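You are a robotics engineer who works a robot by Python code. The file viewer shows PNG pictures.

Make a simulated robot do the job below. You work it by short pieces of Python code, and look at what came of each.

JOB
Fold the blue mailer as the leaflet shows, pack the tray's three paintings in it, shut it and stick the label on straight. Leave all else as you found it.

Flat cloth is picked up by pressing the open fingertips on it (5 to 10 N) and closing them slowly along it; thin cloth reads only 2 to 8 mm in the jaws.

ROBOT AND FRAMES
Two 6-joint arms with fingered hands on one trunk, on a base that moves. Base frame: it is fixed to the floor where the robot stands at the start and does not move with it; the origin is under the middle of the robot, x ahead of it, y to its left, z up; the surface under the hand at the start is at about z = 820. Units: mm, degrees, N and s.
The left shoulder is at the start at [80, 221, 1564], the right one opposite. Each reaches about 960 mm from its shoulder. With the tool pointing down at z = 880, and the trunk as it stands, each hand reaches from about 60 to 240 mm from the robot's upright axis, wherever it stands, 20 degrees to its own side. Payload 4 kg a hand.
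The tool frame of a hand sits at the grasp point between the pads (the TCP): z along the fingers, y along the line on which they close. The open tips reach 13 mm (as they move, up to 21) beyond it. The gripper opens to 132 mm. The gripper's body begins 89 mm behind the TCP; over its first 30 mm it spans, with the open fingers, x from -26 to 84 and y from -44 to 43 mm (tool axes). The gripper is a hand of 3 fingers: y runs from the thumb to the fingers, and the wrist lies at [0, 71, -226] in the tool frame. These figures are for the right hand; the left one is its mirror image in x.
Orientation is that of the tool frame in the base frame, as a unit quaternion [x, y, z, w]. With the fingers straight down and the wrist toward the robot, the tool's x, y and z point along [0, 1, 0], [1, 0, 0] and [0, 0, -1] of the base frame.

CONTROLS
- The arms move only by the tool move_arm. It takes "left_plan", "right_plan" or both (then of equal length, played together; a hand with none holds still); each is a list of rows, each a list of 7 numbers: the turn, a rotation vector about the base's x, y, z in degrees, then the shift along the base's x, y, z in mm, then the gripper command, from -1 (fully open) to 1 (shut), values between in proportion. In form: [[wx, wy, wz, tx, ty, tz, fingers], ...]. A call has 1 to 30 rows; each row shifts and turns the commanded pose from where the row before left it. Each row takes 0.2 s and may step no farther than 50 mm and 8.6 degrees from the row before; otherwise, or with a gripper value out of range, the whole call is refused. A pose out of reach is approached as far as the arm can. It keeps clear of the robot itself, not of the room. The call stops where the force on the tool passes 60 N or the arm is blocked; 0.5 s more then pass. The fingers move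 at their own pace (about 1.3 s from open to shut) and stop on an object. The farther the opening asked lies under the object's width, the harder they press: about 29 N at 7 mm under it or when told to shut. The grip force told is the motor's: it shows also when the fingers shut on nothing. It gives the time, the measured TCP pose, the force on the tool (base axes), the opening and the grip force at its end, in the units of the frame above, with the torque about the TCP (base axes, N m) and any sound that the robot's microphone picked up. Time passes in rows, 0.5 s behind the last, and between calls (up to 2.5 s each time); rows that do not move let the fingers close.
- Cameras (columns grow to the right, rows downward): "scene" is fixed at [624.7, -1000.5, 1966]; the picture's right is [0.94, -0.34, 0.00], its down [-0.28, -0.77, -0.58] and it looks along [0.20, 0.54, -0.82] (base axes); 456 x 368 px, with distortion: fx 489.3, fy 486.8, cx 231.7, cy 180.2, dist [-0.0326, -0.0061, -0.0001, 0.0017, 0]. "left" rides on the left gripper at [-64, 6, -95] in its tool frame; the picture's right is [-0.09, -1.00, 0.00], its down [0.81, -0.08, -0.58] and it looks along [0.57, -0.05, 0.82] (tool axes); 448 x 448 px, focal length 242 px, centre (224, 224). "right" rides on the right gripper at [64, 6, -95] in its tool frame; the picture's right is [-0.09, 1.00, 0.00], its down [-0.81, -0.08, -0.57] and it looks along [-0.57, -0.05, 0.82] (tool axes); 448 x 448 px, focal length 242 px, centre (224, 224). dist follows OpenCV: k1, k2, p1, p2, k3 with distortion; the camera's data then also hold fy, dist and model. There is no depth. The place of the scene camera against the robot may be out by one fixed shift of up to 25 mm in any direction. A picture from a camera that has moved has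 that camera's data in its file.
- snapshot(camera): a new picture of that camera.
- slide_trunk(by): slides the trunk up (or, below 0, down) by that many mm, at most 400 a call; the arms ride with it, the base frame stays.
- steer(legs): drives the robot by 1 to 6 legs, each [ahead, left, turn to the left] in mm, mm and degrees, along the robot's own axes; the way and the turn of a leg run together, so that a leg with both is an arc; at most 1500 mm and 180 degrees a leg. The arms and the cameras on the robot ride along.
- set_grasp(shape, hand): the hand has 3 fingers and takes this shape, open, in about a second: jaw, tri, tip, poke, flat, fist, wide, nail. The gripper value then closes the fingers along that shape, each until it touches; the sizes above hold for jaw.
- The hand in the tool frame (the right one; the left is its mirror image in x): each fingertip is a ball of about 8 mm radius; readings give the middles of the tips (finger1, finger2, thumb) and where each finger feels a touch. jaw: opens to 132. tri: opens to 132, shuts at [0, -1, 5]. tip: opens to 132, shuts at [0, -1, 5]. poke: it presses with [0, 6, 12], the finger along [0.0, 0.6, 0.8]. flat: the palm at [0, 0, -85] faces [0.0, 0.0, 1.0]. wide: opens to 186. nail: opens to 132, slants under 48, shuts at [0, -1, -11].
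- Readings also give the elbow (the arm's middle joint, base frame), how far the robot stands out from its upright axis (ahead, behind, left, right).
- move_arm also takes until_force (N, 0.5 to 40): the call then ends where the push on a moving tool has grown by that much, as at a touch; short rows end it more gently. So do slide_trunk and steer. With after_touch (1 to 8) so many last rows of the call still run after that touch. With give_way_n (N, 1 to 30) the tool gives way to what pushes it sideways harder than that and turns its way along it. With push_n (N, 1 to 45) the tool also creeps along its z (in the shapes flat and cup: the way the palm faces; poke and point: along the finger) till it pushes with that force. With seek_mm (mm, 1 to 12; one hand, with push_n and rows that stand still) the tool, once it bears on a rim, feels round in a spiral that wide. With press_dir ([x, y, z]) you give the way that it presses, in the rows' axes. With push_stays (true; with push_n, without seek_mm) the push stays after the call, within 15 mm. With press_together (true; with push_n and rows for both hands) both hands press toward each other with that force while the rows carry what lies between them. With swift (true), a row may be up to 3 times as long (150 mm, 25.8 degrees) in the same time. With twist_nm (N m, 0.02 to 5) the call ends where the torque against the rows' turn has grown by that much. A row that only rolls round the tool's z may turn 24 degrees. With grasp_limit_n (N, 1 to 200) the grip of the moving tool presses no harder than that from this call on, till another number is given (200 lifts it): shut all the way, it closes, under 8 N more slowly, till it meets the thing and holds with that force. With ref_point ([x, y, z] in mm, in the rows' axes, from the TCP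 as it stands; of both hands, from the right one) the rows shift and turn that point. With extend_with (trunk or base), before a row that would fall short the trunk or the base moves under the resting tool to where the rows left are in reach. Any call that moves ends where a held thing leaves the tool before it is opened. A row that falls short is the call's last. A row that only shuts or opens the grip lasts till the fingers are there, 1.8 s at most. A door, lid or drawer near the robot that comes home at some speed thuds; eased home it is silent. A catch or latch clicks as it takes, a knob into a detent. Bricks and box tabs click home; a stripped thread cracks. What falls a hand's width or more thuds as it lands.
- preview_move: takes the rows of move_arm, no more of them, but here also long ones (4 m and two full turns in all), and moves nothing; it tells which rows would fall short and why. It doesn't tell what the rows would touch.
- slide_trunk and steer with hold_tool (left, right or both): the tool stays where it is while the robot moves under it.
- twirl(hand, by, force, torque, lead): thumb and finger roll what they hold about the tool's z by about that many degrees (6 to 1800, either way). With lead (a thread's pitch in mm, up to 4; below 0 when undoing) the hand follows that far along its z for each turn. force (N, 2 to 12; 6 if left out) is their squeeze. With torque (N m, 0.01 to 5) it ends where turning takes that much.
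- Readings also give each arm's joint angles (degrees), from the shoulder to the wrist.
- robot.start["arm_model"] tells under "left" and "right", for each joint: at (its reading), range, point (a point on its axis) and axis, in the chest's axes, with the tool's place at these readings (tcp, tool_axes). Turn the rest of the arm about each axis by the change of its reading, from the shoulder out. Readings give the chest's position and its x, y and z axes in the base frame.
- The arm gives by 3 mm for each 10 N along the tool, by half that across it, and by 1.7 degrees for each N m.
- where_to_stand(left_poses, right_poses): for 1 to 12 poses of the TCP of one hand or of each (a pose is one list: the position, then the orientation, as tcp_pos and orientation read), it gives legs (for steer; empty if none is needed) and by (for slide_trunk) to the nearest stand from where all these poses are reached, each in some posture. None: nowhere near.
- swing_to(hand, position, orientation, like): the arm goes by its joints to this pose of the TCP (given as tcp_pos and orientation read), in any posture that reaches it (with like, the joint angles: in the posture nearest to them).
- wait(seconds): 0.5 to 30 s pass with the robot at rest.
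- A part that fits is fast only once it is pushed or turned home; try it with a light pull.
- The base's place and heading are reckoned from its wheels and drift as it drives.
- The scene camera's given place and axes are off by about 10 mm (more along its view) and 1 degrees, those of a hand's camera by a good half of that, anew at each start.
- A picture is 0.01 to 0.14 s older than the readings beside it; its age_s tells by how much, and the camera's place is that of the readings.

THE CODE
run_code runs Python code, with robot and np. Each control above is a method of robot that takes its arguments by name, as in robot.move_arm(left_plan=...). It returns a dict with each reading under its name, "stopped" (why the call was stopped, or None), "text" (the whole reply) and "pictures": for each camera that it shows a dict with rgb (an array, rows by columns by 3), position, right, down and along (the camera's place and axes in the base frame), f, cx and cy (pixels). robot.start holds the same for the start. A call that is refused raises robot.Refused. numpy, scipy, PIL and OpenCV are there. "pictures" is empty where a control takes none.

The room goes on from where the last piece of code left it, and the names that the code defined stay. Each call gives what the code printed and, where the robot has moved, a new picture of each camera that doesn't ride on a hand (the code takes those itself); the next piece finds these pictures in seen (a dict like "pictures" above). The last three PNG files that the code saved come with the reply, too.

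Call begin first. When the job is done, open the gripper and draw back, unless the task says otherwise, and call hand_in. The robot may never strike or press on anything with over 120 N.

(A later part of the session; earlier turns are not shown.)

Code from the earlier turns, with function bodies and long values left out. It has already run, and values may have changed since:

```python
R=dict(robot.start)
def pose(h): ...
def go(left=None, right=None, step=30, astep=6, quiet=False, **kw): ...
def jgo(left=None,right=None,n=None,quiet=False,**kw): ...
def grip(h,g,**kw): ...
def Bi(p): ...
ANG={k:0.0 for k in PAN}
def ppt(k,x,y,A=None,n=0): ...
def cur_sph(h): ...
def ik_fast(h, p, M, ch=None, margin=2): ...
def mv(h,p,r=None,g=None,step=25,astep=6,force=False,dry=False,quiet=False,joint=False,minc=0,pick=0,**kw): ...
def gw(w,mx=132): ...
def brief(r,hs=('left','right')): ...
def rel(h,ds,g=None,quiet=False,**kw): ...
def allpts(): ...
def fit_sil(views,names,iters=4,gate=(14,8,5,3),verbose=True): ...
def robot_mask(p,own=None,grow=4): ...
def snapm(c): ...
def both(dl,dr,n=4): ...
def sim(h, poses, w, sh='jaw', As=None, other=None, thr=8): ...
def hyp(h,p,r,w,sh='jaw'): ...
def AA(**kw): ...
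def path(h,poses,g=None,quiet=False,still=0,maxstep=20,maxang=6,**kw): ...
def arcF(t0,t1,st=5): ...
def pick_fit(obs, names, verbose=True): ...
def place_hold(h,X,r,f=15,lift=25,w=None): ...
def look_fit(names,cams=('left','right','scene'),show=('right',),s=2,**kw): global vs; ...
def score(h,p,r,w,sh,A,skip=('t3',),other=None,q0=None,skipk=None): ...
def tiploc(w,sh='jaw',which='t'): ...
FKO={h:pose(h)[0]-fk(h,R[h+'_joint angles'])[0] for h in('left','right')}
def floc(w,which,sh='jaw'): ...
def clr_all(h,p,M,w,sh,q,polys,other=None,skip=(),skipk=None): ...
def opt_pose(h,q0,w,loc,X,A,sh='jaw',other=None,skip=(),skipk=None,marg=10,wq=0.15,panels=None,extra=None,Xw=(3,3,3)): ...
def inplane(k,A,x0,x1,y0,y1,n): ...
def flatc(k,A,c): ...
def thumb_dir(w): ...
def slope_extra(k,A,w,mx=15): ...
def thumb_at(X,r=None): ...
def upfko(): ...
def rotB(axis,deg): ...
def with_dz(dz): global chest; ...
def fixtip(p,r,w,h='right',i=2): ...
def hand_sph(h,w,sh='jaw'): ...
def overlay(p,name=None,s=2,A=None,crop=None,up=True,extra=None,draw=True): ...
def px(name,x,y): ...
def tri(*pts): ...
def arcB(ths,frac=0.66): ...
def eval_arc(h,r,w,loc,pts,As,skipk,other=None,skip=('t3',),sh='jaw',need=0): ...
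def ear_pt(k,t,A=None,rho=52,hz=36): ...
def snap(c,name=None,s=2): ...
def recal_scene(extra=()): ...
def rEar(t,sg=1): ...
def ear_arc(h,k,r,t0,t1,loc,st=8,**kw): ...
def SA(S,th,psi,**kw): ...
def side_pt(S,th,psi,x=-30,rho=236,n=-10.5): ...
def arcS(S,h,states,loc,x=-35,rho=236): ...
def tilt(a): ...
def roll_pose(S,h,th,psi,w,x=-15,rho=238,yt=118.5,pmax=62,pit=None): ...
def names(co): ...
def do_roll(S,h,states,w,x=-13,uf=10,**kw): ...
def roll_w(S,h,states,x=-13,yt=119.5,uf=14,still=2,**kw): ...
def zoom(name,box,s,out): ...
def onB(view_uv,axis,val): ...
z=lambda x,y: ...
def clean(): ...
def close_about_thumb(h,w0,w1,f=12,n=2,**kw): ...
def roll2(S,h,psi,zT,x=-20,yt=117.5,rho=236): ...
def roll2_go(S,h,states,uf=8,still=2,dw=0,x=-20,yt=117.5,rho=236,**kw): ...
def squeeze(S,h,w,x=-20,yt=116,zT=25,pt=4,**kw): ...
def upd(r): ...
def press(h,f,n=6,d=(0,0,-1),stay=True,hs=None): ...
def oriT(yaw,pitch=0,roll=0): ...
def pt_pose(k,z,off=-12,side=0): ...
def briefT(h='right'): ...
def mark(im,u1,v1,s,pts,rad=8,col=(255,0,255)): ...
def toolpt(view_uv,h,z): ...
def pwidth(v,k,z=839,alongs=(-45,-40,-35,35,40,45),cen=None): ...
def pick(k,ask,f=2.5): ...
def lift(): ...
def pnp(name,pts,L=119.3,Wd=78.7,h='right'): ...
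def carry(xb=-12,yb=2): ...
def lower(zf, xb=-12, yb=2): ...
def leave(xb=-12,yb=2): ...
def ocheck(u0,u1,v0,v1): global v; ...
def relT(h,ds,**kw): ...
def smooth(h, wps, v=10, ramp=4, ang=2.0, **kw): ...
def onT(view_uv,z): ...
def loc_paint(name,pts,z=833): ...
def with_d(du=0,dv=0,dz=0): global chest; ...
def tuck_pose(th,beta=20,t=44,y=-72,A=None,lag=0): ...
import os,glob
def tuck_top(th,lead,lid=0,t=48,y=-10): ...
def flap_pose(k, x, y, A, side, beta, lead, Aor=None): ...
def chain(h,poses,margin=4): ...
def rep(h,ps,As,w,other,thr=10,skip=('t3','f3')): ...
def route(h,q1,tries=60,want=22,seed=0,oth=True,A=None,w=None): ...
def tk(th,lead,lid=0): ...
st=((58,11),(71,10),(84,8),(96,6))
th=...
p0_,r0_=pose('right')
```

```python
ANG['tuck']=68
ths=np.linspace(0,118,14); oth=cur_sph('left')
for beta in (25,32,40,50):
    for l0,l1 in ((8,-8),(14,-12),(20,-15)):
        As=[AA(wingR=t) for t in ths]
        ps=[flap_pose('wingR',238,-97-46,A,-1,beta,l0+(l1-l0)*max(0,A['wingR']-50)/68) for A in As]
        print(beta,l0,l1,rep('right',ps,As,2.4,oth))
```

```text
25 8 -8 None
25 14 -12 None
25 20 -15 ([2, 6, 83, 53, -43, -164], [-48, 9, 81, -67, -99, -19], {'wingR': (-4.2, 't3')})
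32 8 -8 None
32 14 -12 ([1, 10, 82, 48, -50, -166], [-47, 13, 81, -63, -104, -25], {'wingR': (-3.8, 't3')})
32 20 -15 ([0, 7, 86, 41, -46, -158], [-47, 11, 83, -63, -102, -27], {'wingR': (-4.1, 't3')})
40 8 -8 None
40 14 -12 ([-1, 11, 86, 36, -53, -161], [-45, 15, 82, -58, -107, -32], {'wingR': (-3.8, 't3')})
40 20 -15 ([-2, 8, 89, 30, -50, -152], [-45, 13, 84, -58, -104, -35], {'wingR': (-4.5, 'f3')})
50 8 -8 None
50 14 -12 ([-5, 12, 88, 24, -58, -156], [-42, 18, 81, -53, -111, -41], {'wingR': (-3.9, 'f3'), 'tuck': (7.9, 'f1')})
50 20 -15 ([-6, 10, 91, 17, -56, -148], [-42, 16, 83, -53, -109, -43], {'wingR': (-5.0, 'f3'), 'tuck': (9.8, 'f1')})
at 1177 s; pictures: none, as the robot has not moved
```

```python
def wg(k,th,lead,beta=40,s=90,t=46):
    return flap_pose(k,148+s,(97+t)*(1 if k=='wingL' else -1),AA(**{k:th}),-1,beta,lead)
p,r=wg('wingR',0,15); pre=p-r.apply([0,0,50])
o=ik_fast('right',pre-FKO['right'],r.as_matrix()); print([q.round() for q in o],R['right_joint angles'])
q1=[q for q in o if q[5]<0][0]
b=route('right',q1,want=25); print(b)
if b[0]>15:
    for v in b[1]+[q1]: jgo(right=v,quiet=True)
    go(right=(pre,r))
    look_fit(None,show=('right','scene'))
```

```text
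[array([   4.,   10.,    0.,   92.,   37.,  -60., -160.]), array([   4.,   10.,    0.,   92., -143.,   60.,   20.])] [-54.9, -9.1, 0.0, 106.5, -99.8, -48.2, -89.3]
(19.6, [array([  -7.12692124,    0.36619543,    0.        ,  115.87547274,
        -17.83360675,  -82.56661144, -109.98017386])], {'tuck': (19.6, 't3'), 'wingR': (22.9, 't3')})
R tcp=[84.6, -182.7, 196.6] F=[-0.4, 0.4, -0.2] w=50.0 g=0.0 tips=[[51.1, -177.1, 188.2], [56.6, -163.0, 206.2], [118.0, -188.8, 190.2]] q=[4, 10, 92, 37, -60, -160]
  t=1183.8 stopped= {'left_still pressing with': 15}
at 1184 s; pictures: scene, r.png, s.png
```

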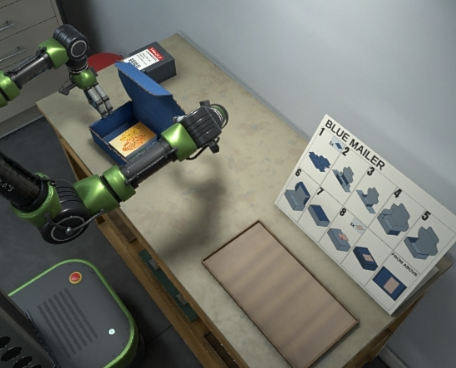

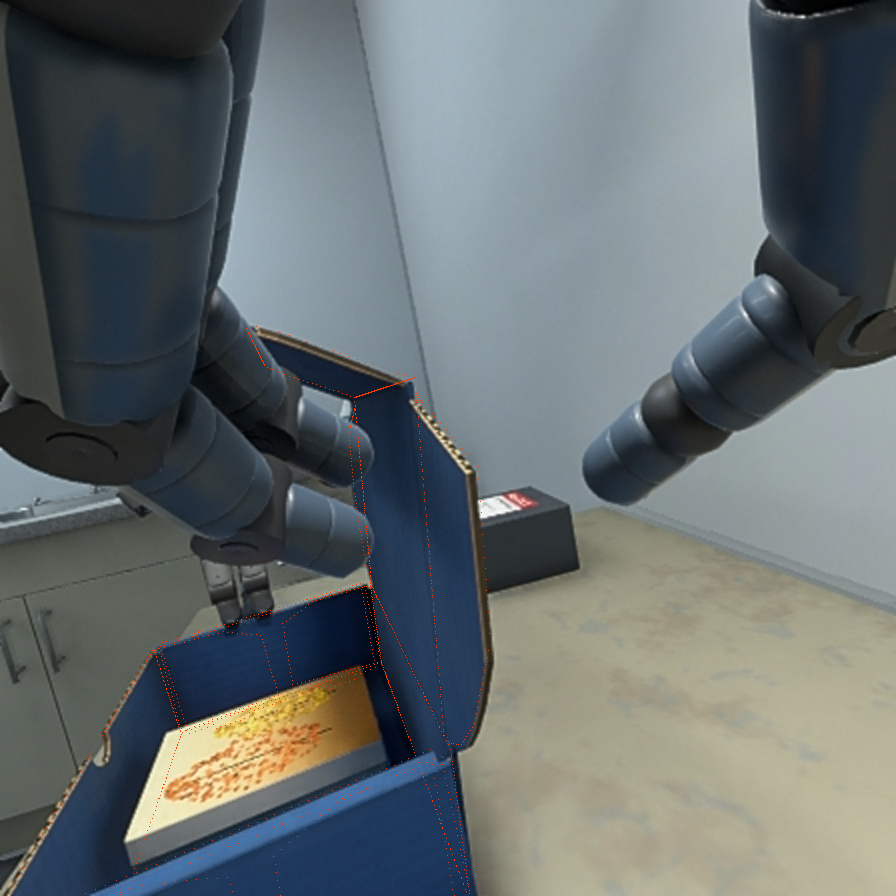

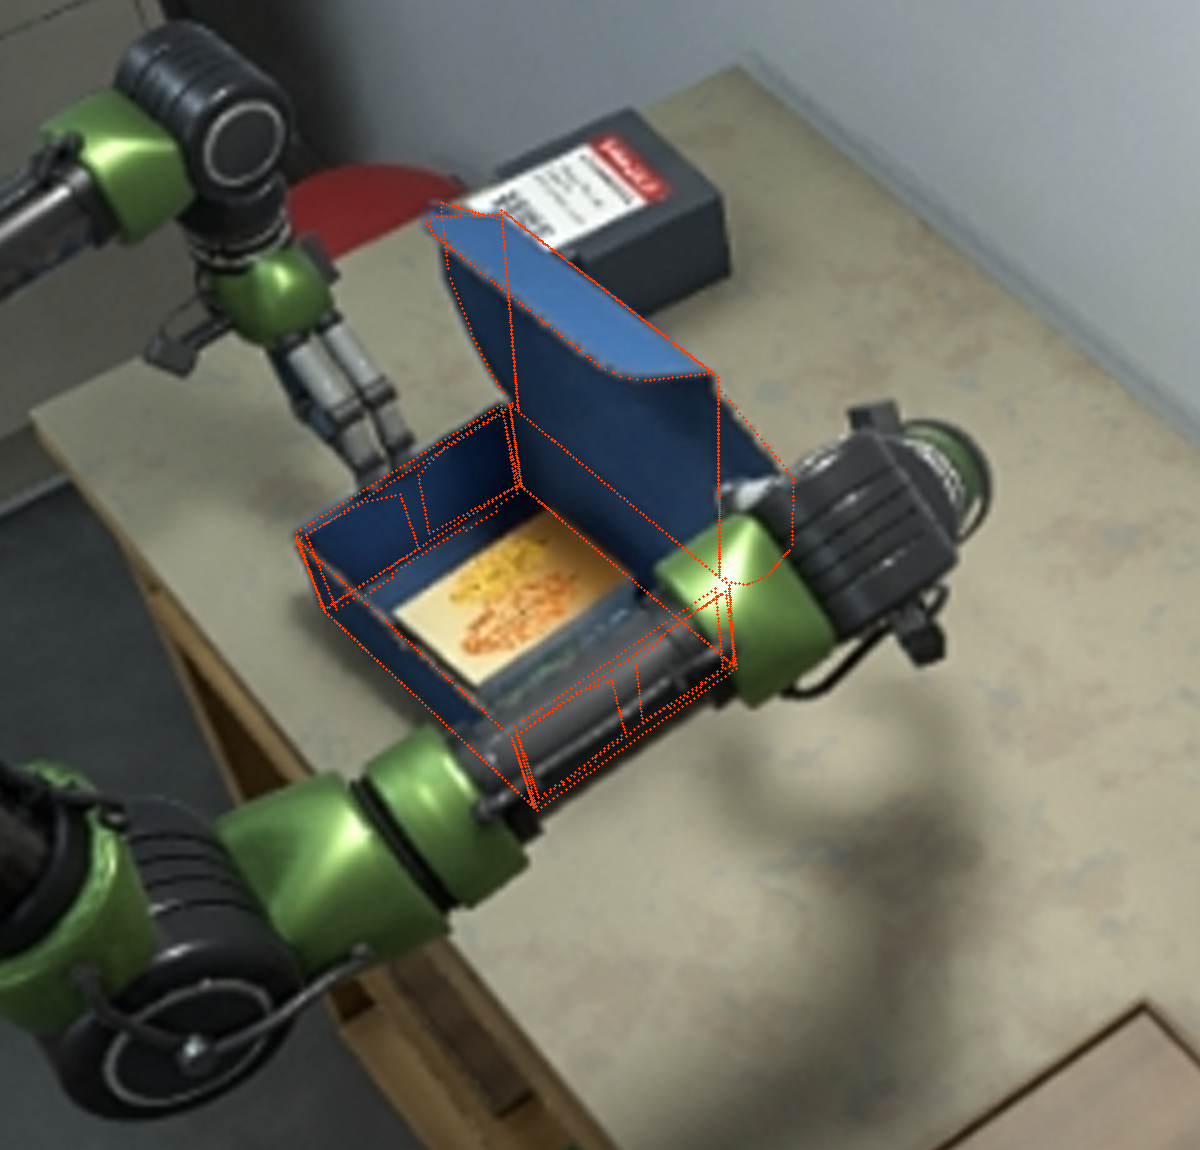

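```python
p,r=wg('wingR',7,8)
go(right=(p,r),step=10)
grip('right',gw(14)); rr=grip('right',1); brief(rr)
for th,ld in ((20,4),(40,2),(60,0)):
    p0_=[wg('wingR',t,ld) for t in np.linspace(th-(13 if th==20 else 20),th,5)[1:]]
    rr=path('right',p0_,maxstep=4,maxang=4,still=1)
    if rr['stopped'] or np.linalg.norm(rr['right_force'])>15: break
ANG['wingR']=th
look_fit(None,show=('left','right','scene'))
```

```text
R tcp=[85.7, -144.8, 167.4] F=[-0.1, -0.5, 0.2] w=50.0 g=0.0 tips=[[52.2, -139.5, 159.2], [57.7, -125.3, 177.1], [119.2, -150.6, 160.8]] q=[-1, 9, 88, 35, -54, -159]
  t=1185.3 stopped= {'left_still pressing with': 15}
L tcp=[-13.8, 117.4, 78.4] F=[-0.6, 1.8, 14.5] w=9.2 g=0.1 tips=[[-26.0, 103.9, 81.9], [-2.2, 104.1, 82.3], [-13.7, 126.7, 66.5]] q=[7, 0, 95, -4, -95, -91] touch=[[-26.4, 102.9, 74.2], [-1.8, 103.1, 75.4], None]
R tcp=[84.6, -144.7, 166.3] F=[-0.3, 0.3, 0.3] w=1.1 g=28.6 tips=[[77.5, -148.5, 155.6], [80.3, -130.6, 173.3], [91.5, -144.0, 164.3]] q=[-1, 9, 88, 35, -54, -159] touch=[[82.0, -147.1, 155.1], [83.9, -132.7, 172.9], [86.3, -144.4, 164.1]]
  t=1188.2 stopped= {'left_still pressing with': 15}
R tcp=[75.2, -144.1, 168.3] F=[-0.5, 0.3, 0.1] w=1.1 g=29.1 tips=[[67.6, -146.8, 157.6], [73.3, -129.3, 175.1], [82.1, -144.5, 166.4]] q=[-4, 4, 95, 24, -49, -146] touch=[[72.3, -147.0, 156.8], [77.2, -132.1, 173.8], [77.1, -143.9, 166.5]]
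  t=1189.5 stopped= {'left_still pressing with': 15}
R tcp=[61.6, -134.6, 168.9] F=[-0.2, -5.1, 1.5] w=2.4 g=28.7 tips=[[53.4, -135.4, 158.3], [63.5, -120.5, 175.3], [67.9, -137.2, 167.0]] q=[-12, -3, 104, -6, -47, -111] touch=[[58.3, -136.7, 157.7], [67.3, -123.8, 174.5], [63.5, -134.7, 166.0]]
  t=1191.7 stopped= {'left_still pressing with': 15}
R tcp=[49.1, -120.9, 169.4] F=[0.4, -3.2, 0.1] w=2.4 g=29.2 tips=[[41.0, -119.3, 158.8], [55.8, -109.5, 175.1], [54.3, -125.4, 167.6]] q=[-24, -5, 106, -35, -59, -77] touch=[[43.5, -122.8, 158.4], [57.6, -113.9, 174.1], [51.3, -122.0, 167.3]]
  t=1193.9 stopped= {'left_still pressing with': 15}
at 1194 s; pictures: scene, l.png, r.png, s.png
```

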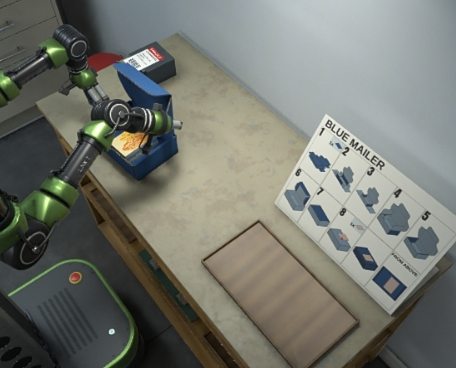

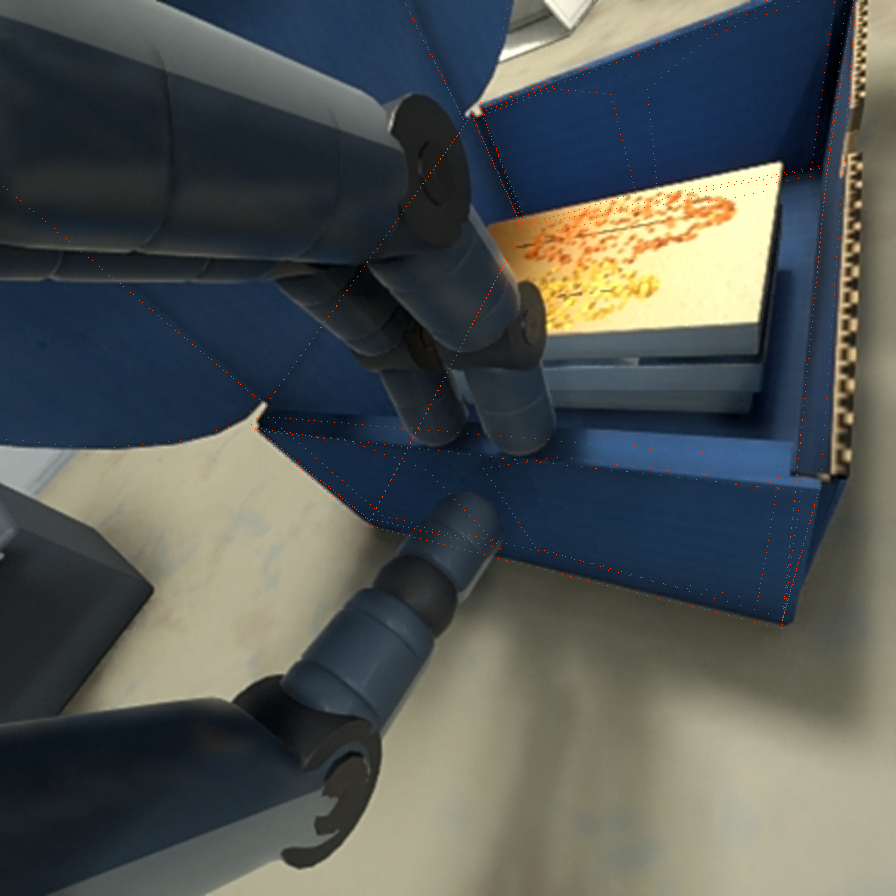

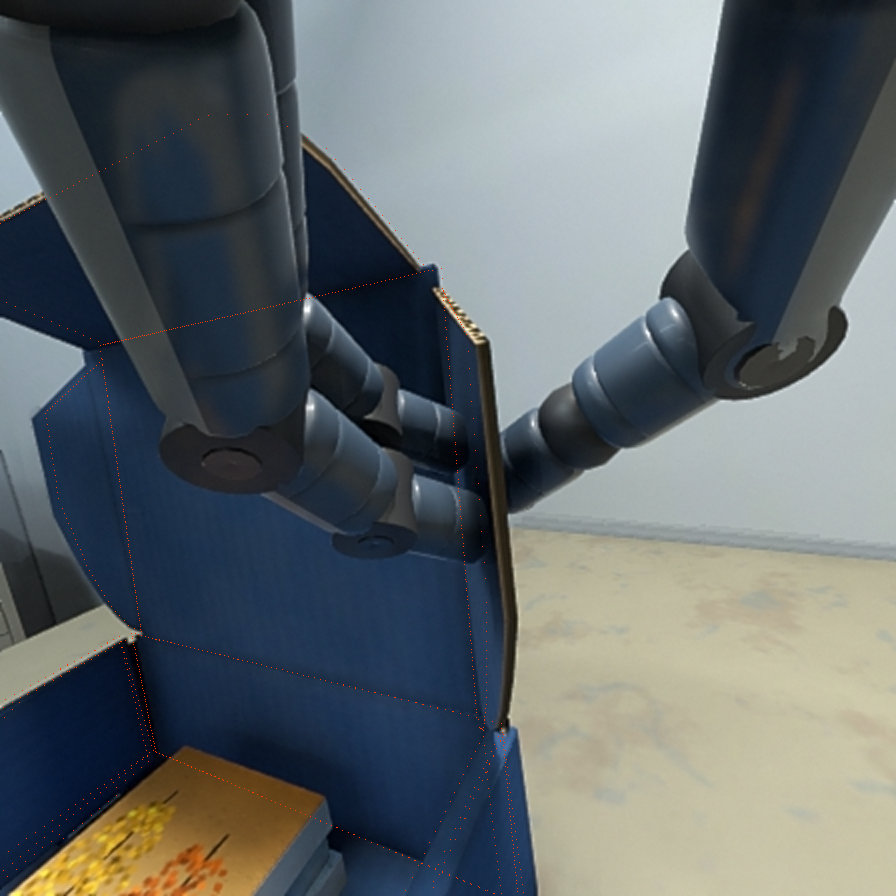

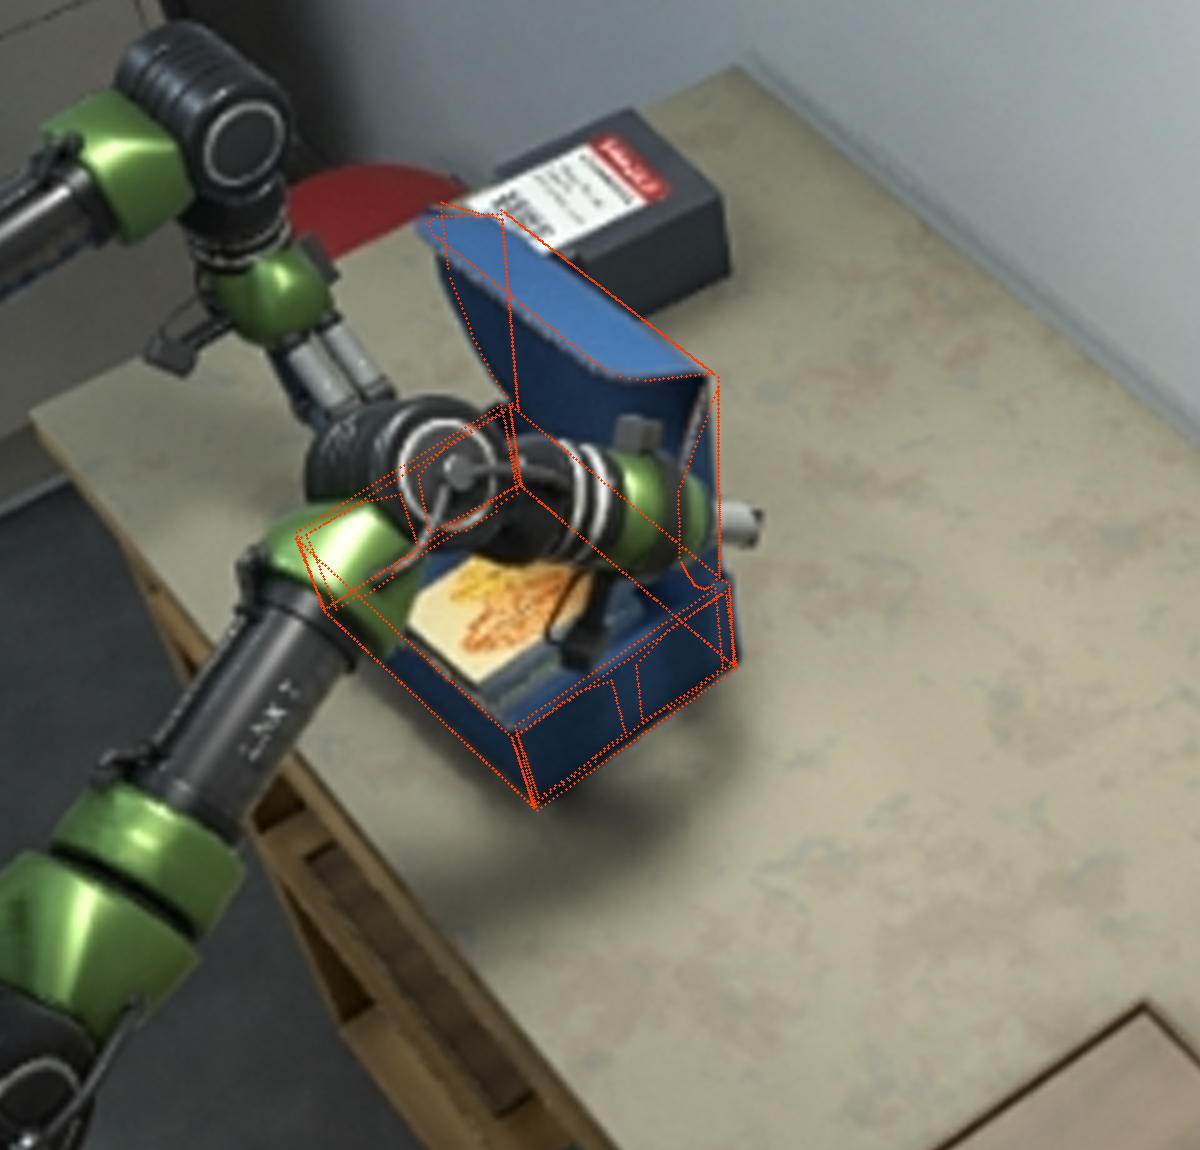

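```python
prev=(60,0)
for th,ld in ((80,-2),(98,-5),(114,-8)):
    p0_=[wg('wingR',prev[0]+(th-prev[0])*s,prev[1]+(ld-prev[1])*s) for s in np.linspace(0,1,5)[1:]]; prev=(th,ld)
    rr=path('right',p0_,maxstep=4,maxang=4,still=1)
    if rr['stopped'] or np.linalg.norm(rr['right_force'])>15: break
ANG['wingR']=th
look_fit(None,show=('left','right','scene'))
```

```text
R tcp=[44.3, -105.4, 172.6] F=[1.0, -2.7, 0.7] w=2.4 g=29.1 tips=[[37.8, -100.7, 161.8], [54.1, -96.4, 177.9], [47.9, -111.3, 171.1]] q=[-36, -1, 102, -51, -78, -55] touch=[[38.6, -105.6, 162.4], [54.8, -101.4, 178.2], [46.0, -106.8, 170.6]]
  t=1196.3 stopped= {'left_still pressing with': 15}
R tcp=[44.5, -90.7, 170.2] F=[-0.1, -3.6, 0.8] w=1.8 g=28.7 tips=[[38.9, -83.7, 158.2], [55.3, -84.9, 176.4], [46.4, -97.4, 168.8]] q=[-42, 6, 94, -56, -95, -43] touch=[[39.5, -87.5, 158.5], [53.8, -90.1, 174.9], [46.9, -93.0, 167.9]]
  t=1197.9 stopped= {'left_still pressing with': 15}
R tcp=[46.8, -76.5, 169.9] F=[0.5, -5.2, 2.4] w=1.3 g=28.9 tips=[[42.9, -68.9, 157.7], [59.2, -75.1, 175.6], [47.2, -84.6, 168.5]] q=[-45, 13, 84, -58, -107, -33] touch=[[42.6, -73.9, 158.2], [56.5, -79.1, 174.9], [48.9, -79.5, 169.1]]
  t=1199.6 stopped= {'left_still pressing with': 15}
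at 1200 s; pictures: scene, l.png, r.png, s.png
```

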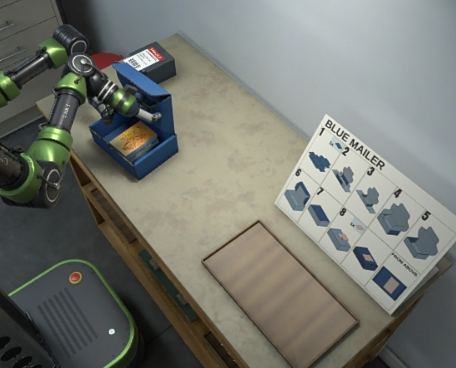

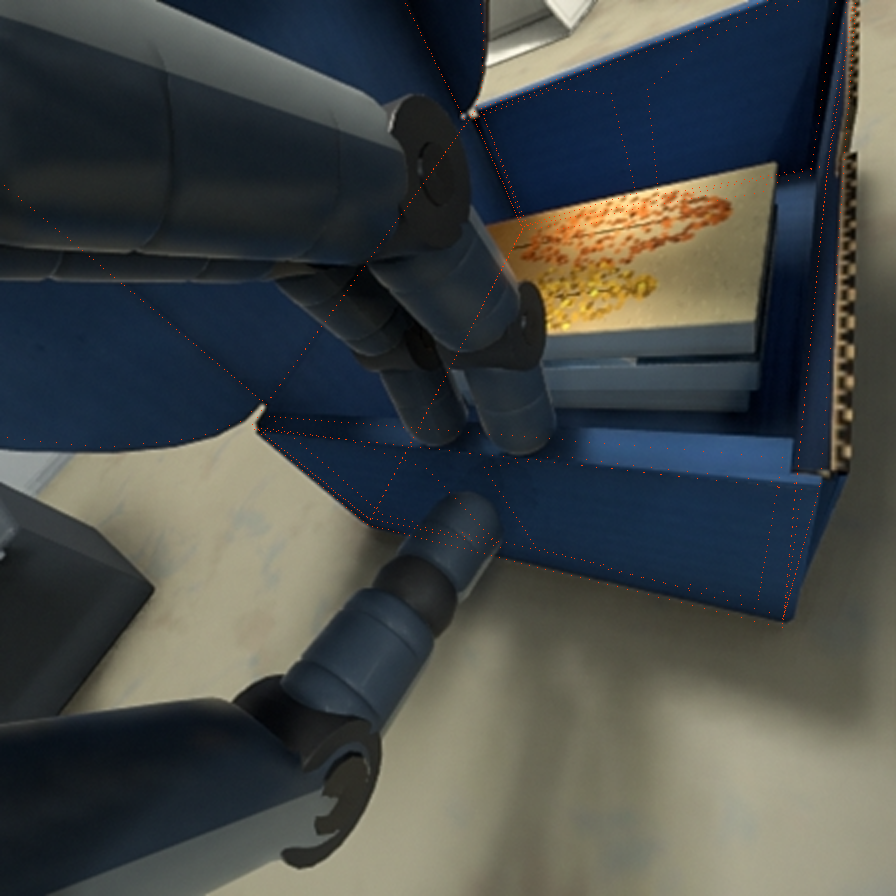

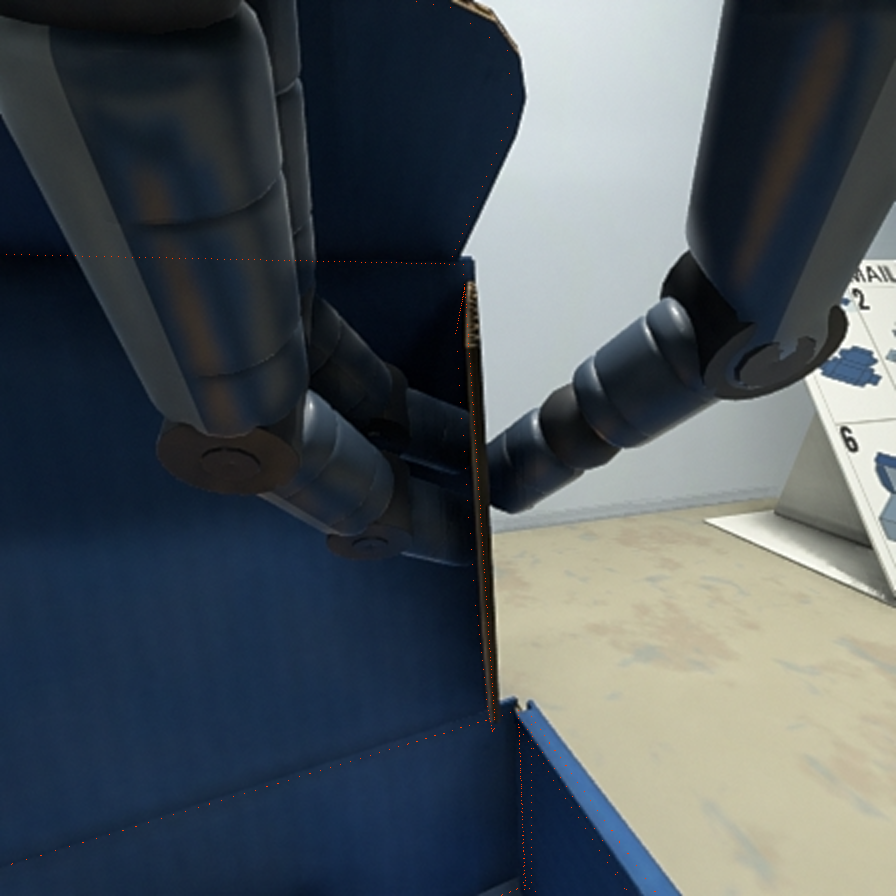

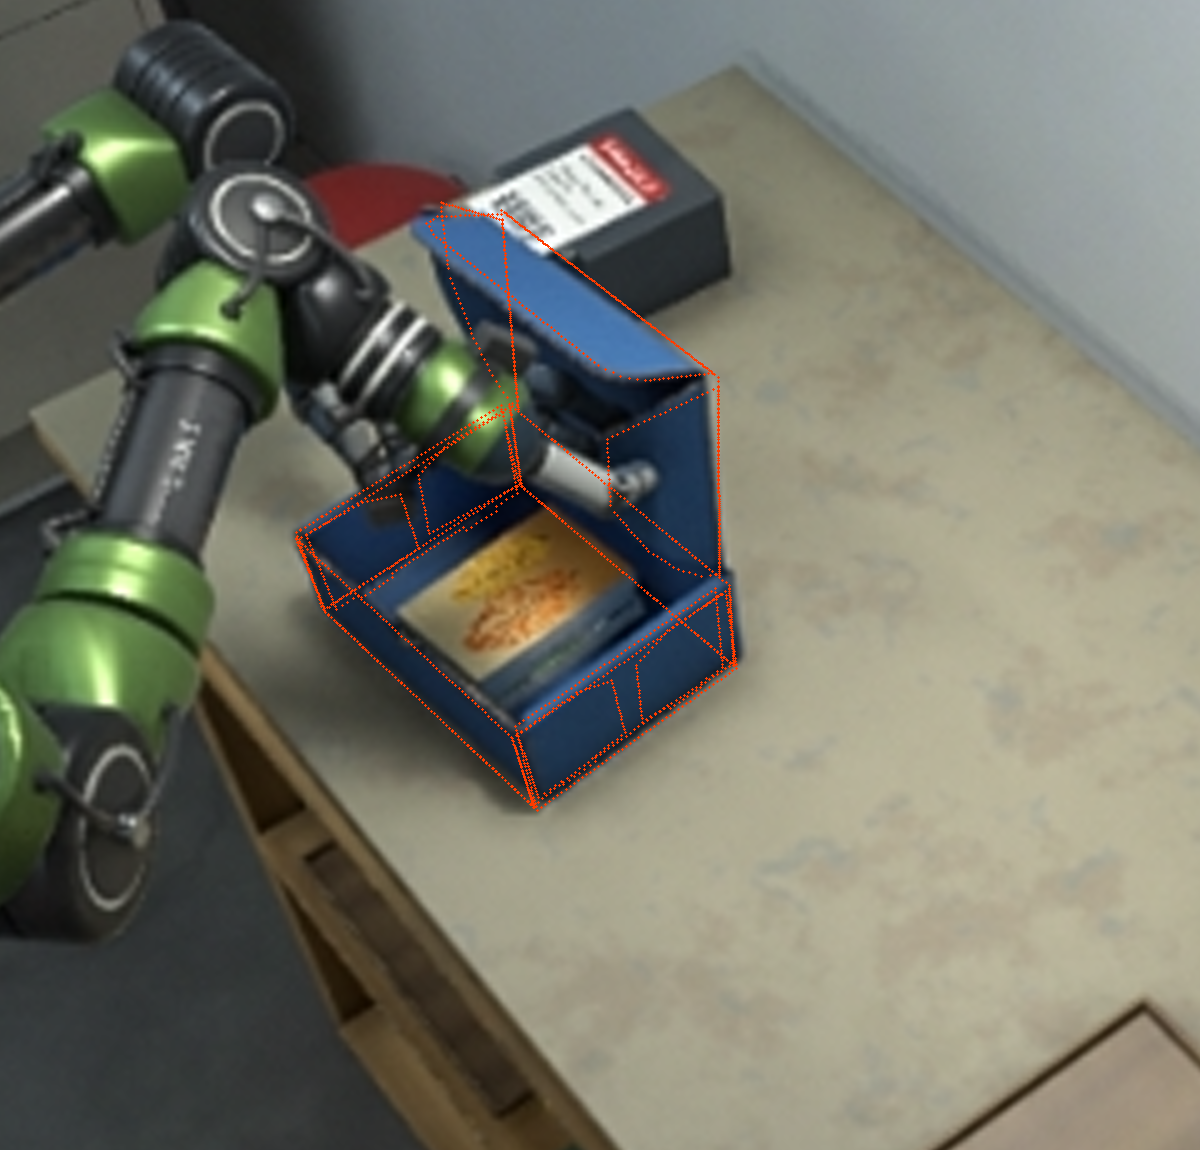

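```python
rr=path('right',[wg('wingR',t,l) for t,l in ((106,-6),(98,-4),(90,-2),(82,0))],maxstep=4,maxang=4,still=1)
grip('right',gw(50))
p0_,r0_=pose('right'); go(right=(p0_-r0_.apply([0,0,55]),r0_),step=12)
ANG['wingR']=78; ANG['lid']=-1.5
look_fit(['wingR','lid','tuck','u','v','a'],show=('left','right','scene'))
```

```text
R tcp=[42.8, -101.8, 169.7] F=[-0.1, 0.6, -1.5] w=0.9 g=29.1 tips=[[37.0, -96.2, 157.4], [53.0, -94.1, 174.7], [45.6, -107.6, 167.8]] q=[-37, 0, 101, -53, -82, -52] touch=[[38.2, -101.9, 157.6], [52.9, -99.5, 174.6], [45.2, -103.5, 167.5]]
  t=1201.8 stopped= {'left_still pressing with': 15}
R tcp=[7.6, -108.0, 210.2] F=[0.8, -1.6, -0.3] w=49.0 g=0.0 tips=[[-2.5, -75.6, 198.6], [14.9, -72.8, 215.1], [15.0, -141.4, 207.0]] q=[-39, -4, 112, -53, -88, -57]
  t=1204.7 stopped= {'left_still pressing with': 15}
fit {'wingR': 74.9, 'lid': -0.3, 'tuck': 71.1, 'u': 631.1, 'v': -213.0, 'a': 6.6} n [111, 40, 254] rms 0.88
at 1205 s; pictures: scene, l.png, r.png, s.png
```

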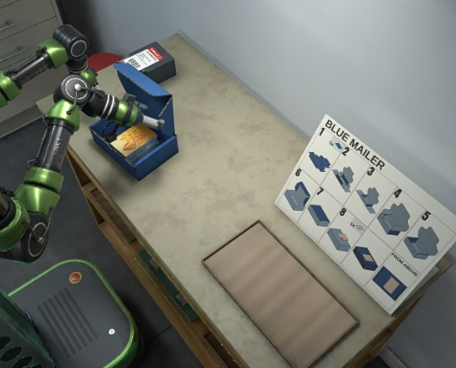

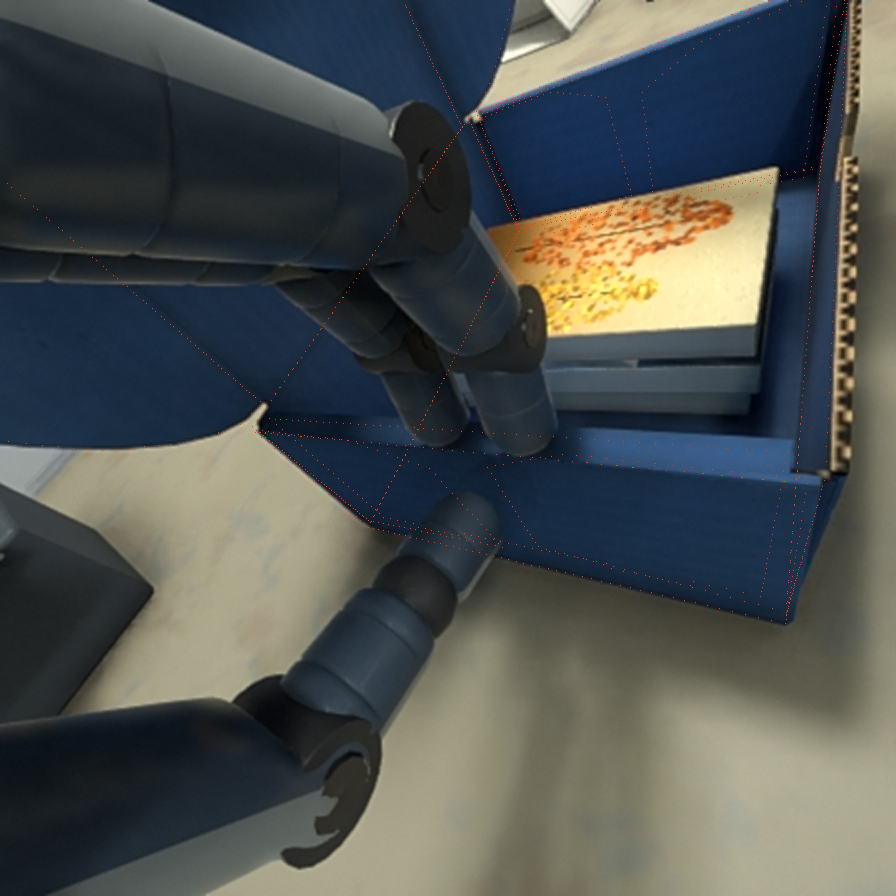

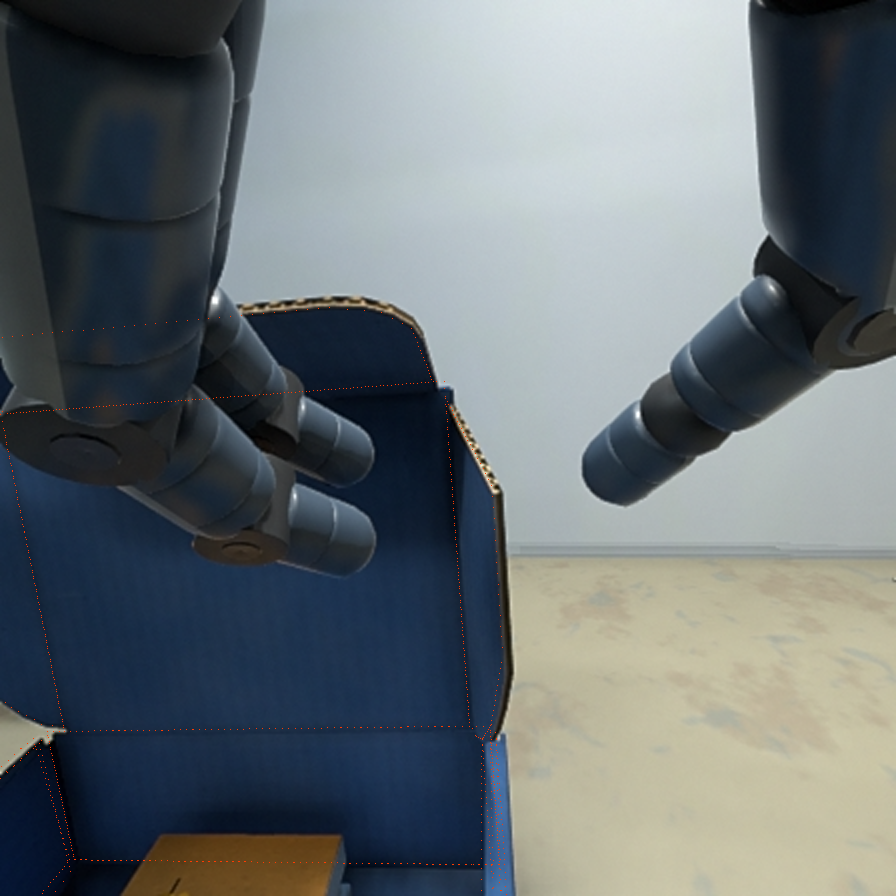

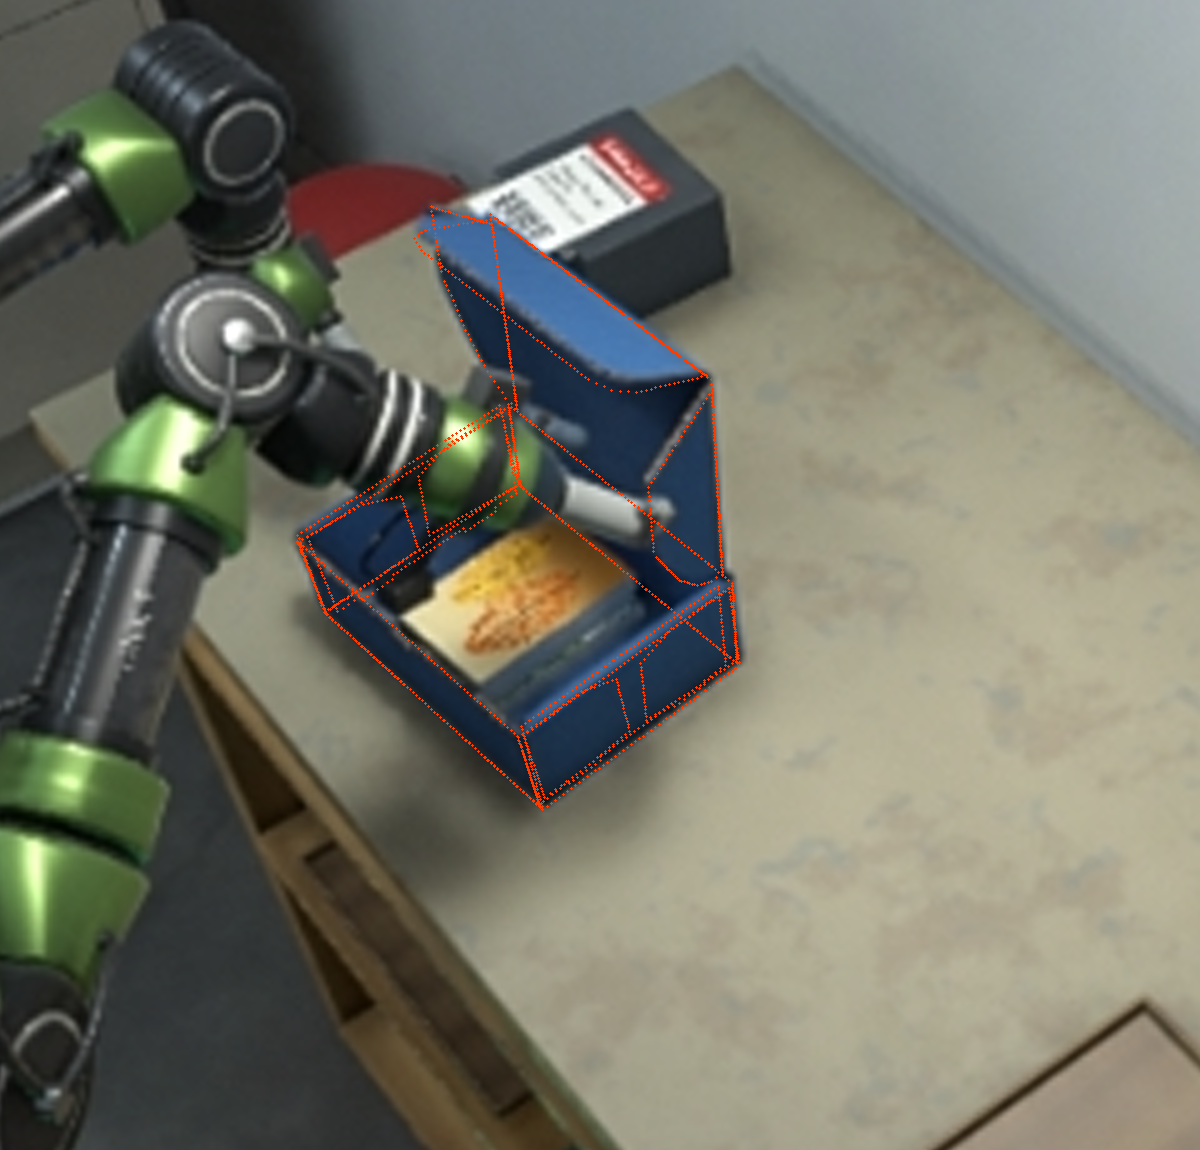

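```python
ANG['tuck']=68
seq=[(76,0),(88,0),(100,-1),(112,-4),(123,-8)]
for be in (28,24):
    print(be,rep('right',[wg('wingR',t,l,be) for t,l in seq],[AA(wingR=t) for t,l in seq],2.4,cur_sph('left')))
p,r=wg('wingR',76,0,26)
mv('right',p-r.apply([0,0,45]),r); mv('right',p,r,step=10,minc=-3)
grip('right',gw(14)); rr=grip('right',1); brief(rr,['right'])
```

```text
28 ([-36, -8, 101, -60, -63, -39], [-49, 17, 71, -65, -110, -12], {'wingR': (-3.4, 't3'), 'other': (22, 'whouse', 'fore')})
24 ([-36, -9, 99, -64, -61, -32], [-50, 16, 69, -67, -109, -8], {'wingR': (-3.4, 't3'), 'other': (23, 'whouse', 'fore')})
R tcp=[-0.2, -118.8, 190.7] F=[1.0, 0.3, 0.2] w=49.8 g=0.1 tips=[[-9.9, -86.5, 178.5], [1.9, -83.6, 199.4], [11.1, -151.1, 187.9]] q=[-38, -15, 110, -62, -65, -37]
  t=1205.9 stopped= {'left_still pressing with': 15}
R tcp=[42.0, -107.8, 168.5] F=[-0.3, 0.7, -1.1] w=49.8 g=0.1 tips=[[32.4, -75.5, 156.3], [44.1, -72.6, 177.2], [53.4, -140.2, 165.7]] q=[-36, -8, 100, -62, -62, -35]
  t=1207.5 stopped= {'left_still pressing with': 15}
R tcp=[40.7, -108.0, 166.9] F=[0.1, -0.2, 0.0] w=0.1 g=28.7 tips=[[37.7, -101.1, 154.6], [48.8, -98.2, 174.3], [44.7, -114.2, 165.1]] q=[-36, -8, 100, -62, -62, -35] touch=[[38.7, -106.2, 153.7], [50.5, -103.8, 174.5], [44.2, -107.7, 164.4]]
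  t=1210.4 stopped= {'left_still pressing with': 15}
at 1210 s; pictures: scene
```

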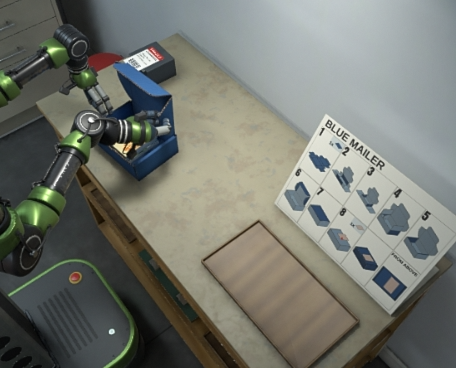

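```python
seq=[(82,0),(88,0),(94,0),(100,-1),(106,-3),(112,-5),(118,-8),(123,-11)]
print(rep('right',[wg('wingR',t,l,26) for t,l in seq],[AA(wingR=t) for t,l in seq],2.4,cur_sph('left')))
rr=path('right',[wg('wingR',t,l,26) for t,l in seq],maxstep=3,maxang=3,still=2)
ANG['wingR']=121
look_fit(None,show=('right',)); os.replace('r.png','r0.png')
rr=path('right',[wg('wingR',t,l,26) for t,l in ((114,-7),(106,-4),(98,-2),(90,0),(85,0))],maxstep=4,maxang=4,still=1)
grip('right',gw(50))
p0_,r0_=pose('right'); go(right=(p0_-r0_.apply([0,0,55]),r0_),step=12)
ANG['wingR']=82
look_fit(['wingR','lid','u','v','a'],show=('right','scene'))
```

```text
([-40, -6, 98, -65, -71, -31], [-50, 14, 73, -67, -107, -12], {'wingR': (-3.4, 't3'), 'other': (31, 'whouse', 'fore')})
R tcp=[45.8, -72.3, 168.3] F=[-0.3, -4.8, 2.1] w=0.1 g=28.9 tips=[[47.2, -65.6, 155.7], [56.5, -70.1, 176.5], [45.3, -79.8, 166.9]] q=[-50, 14, 74, -67, -107, -12] touch=[[44.0, -69.5, 155.4], [54.7, -74.1, 175.6], [48.6, -74.8, 166.1]]
  t=1214.6 stopped= {'left_still pressing with': 15}
R tcp=[39.4, -99.3, 168.5] F=[1.0, 1.5, -0.6] w=0.1 g=28.6 tips=[[37.4, -92.3, 156.1], [48.5, -90.9, 177.6], [42.4, -106.1, 166.8]] q=[-41, -4, 97, -66, -75, -29] touch=[[37.4, -97.7, 155.9], [48.3, -96.7, 176.3], [43.0, -100.5, 166.4]]
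  t=1217.2 stopped= {'left_still pressing with': 15}
R tcp=[-6.7, -105.4, 195.5] F=[-0.4, 0.2, 0.8] w=49.5 g=0.0 tips=[[-11.5, -73.0, 182.4], [-0.1, -71.9, 203.9], [-1.0, -138.8, 192.3]] q=[-45, -11, 107, -66, -81, -32]
  t=1220.3 stopped= {'left_still pressing with': 15}
fit {'wingR': 82.1, 'lid': -0.1, 'u': 631.6, 'v': -211.9, 'a': 6.4} n [114, 29, 218] rms 0.91
at 1220 s; pictures: scene, r0.png, r.png, s.png
```

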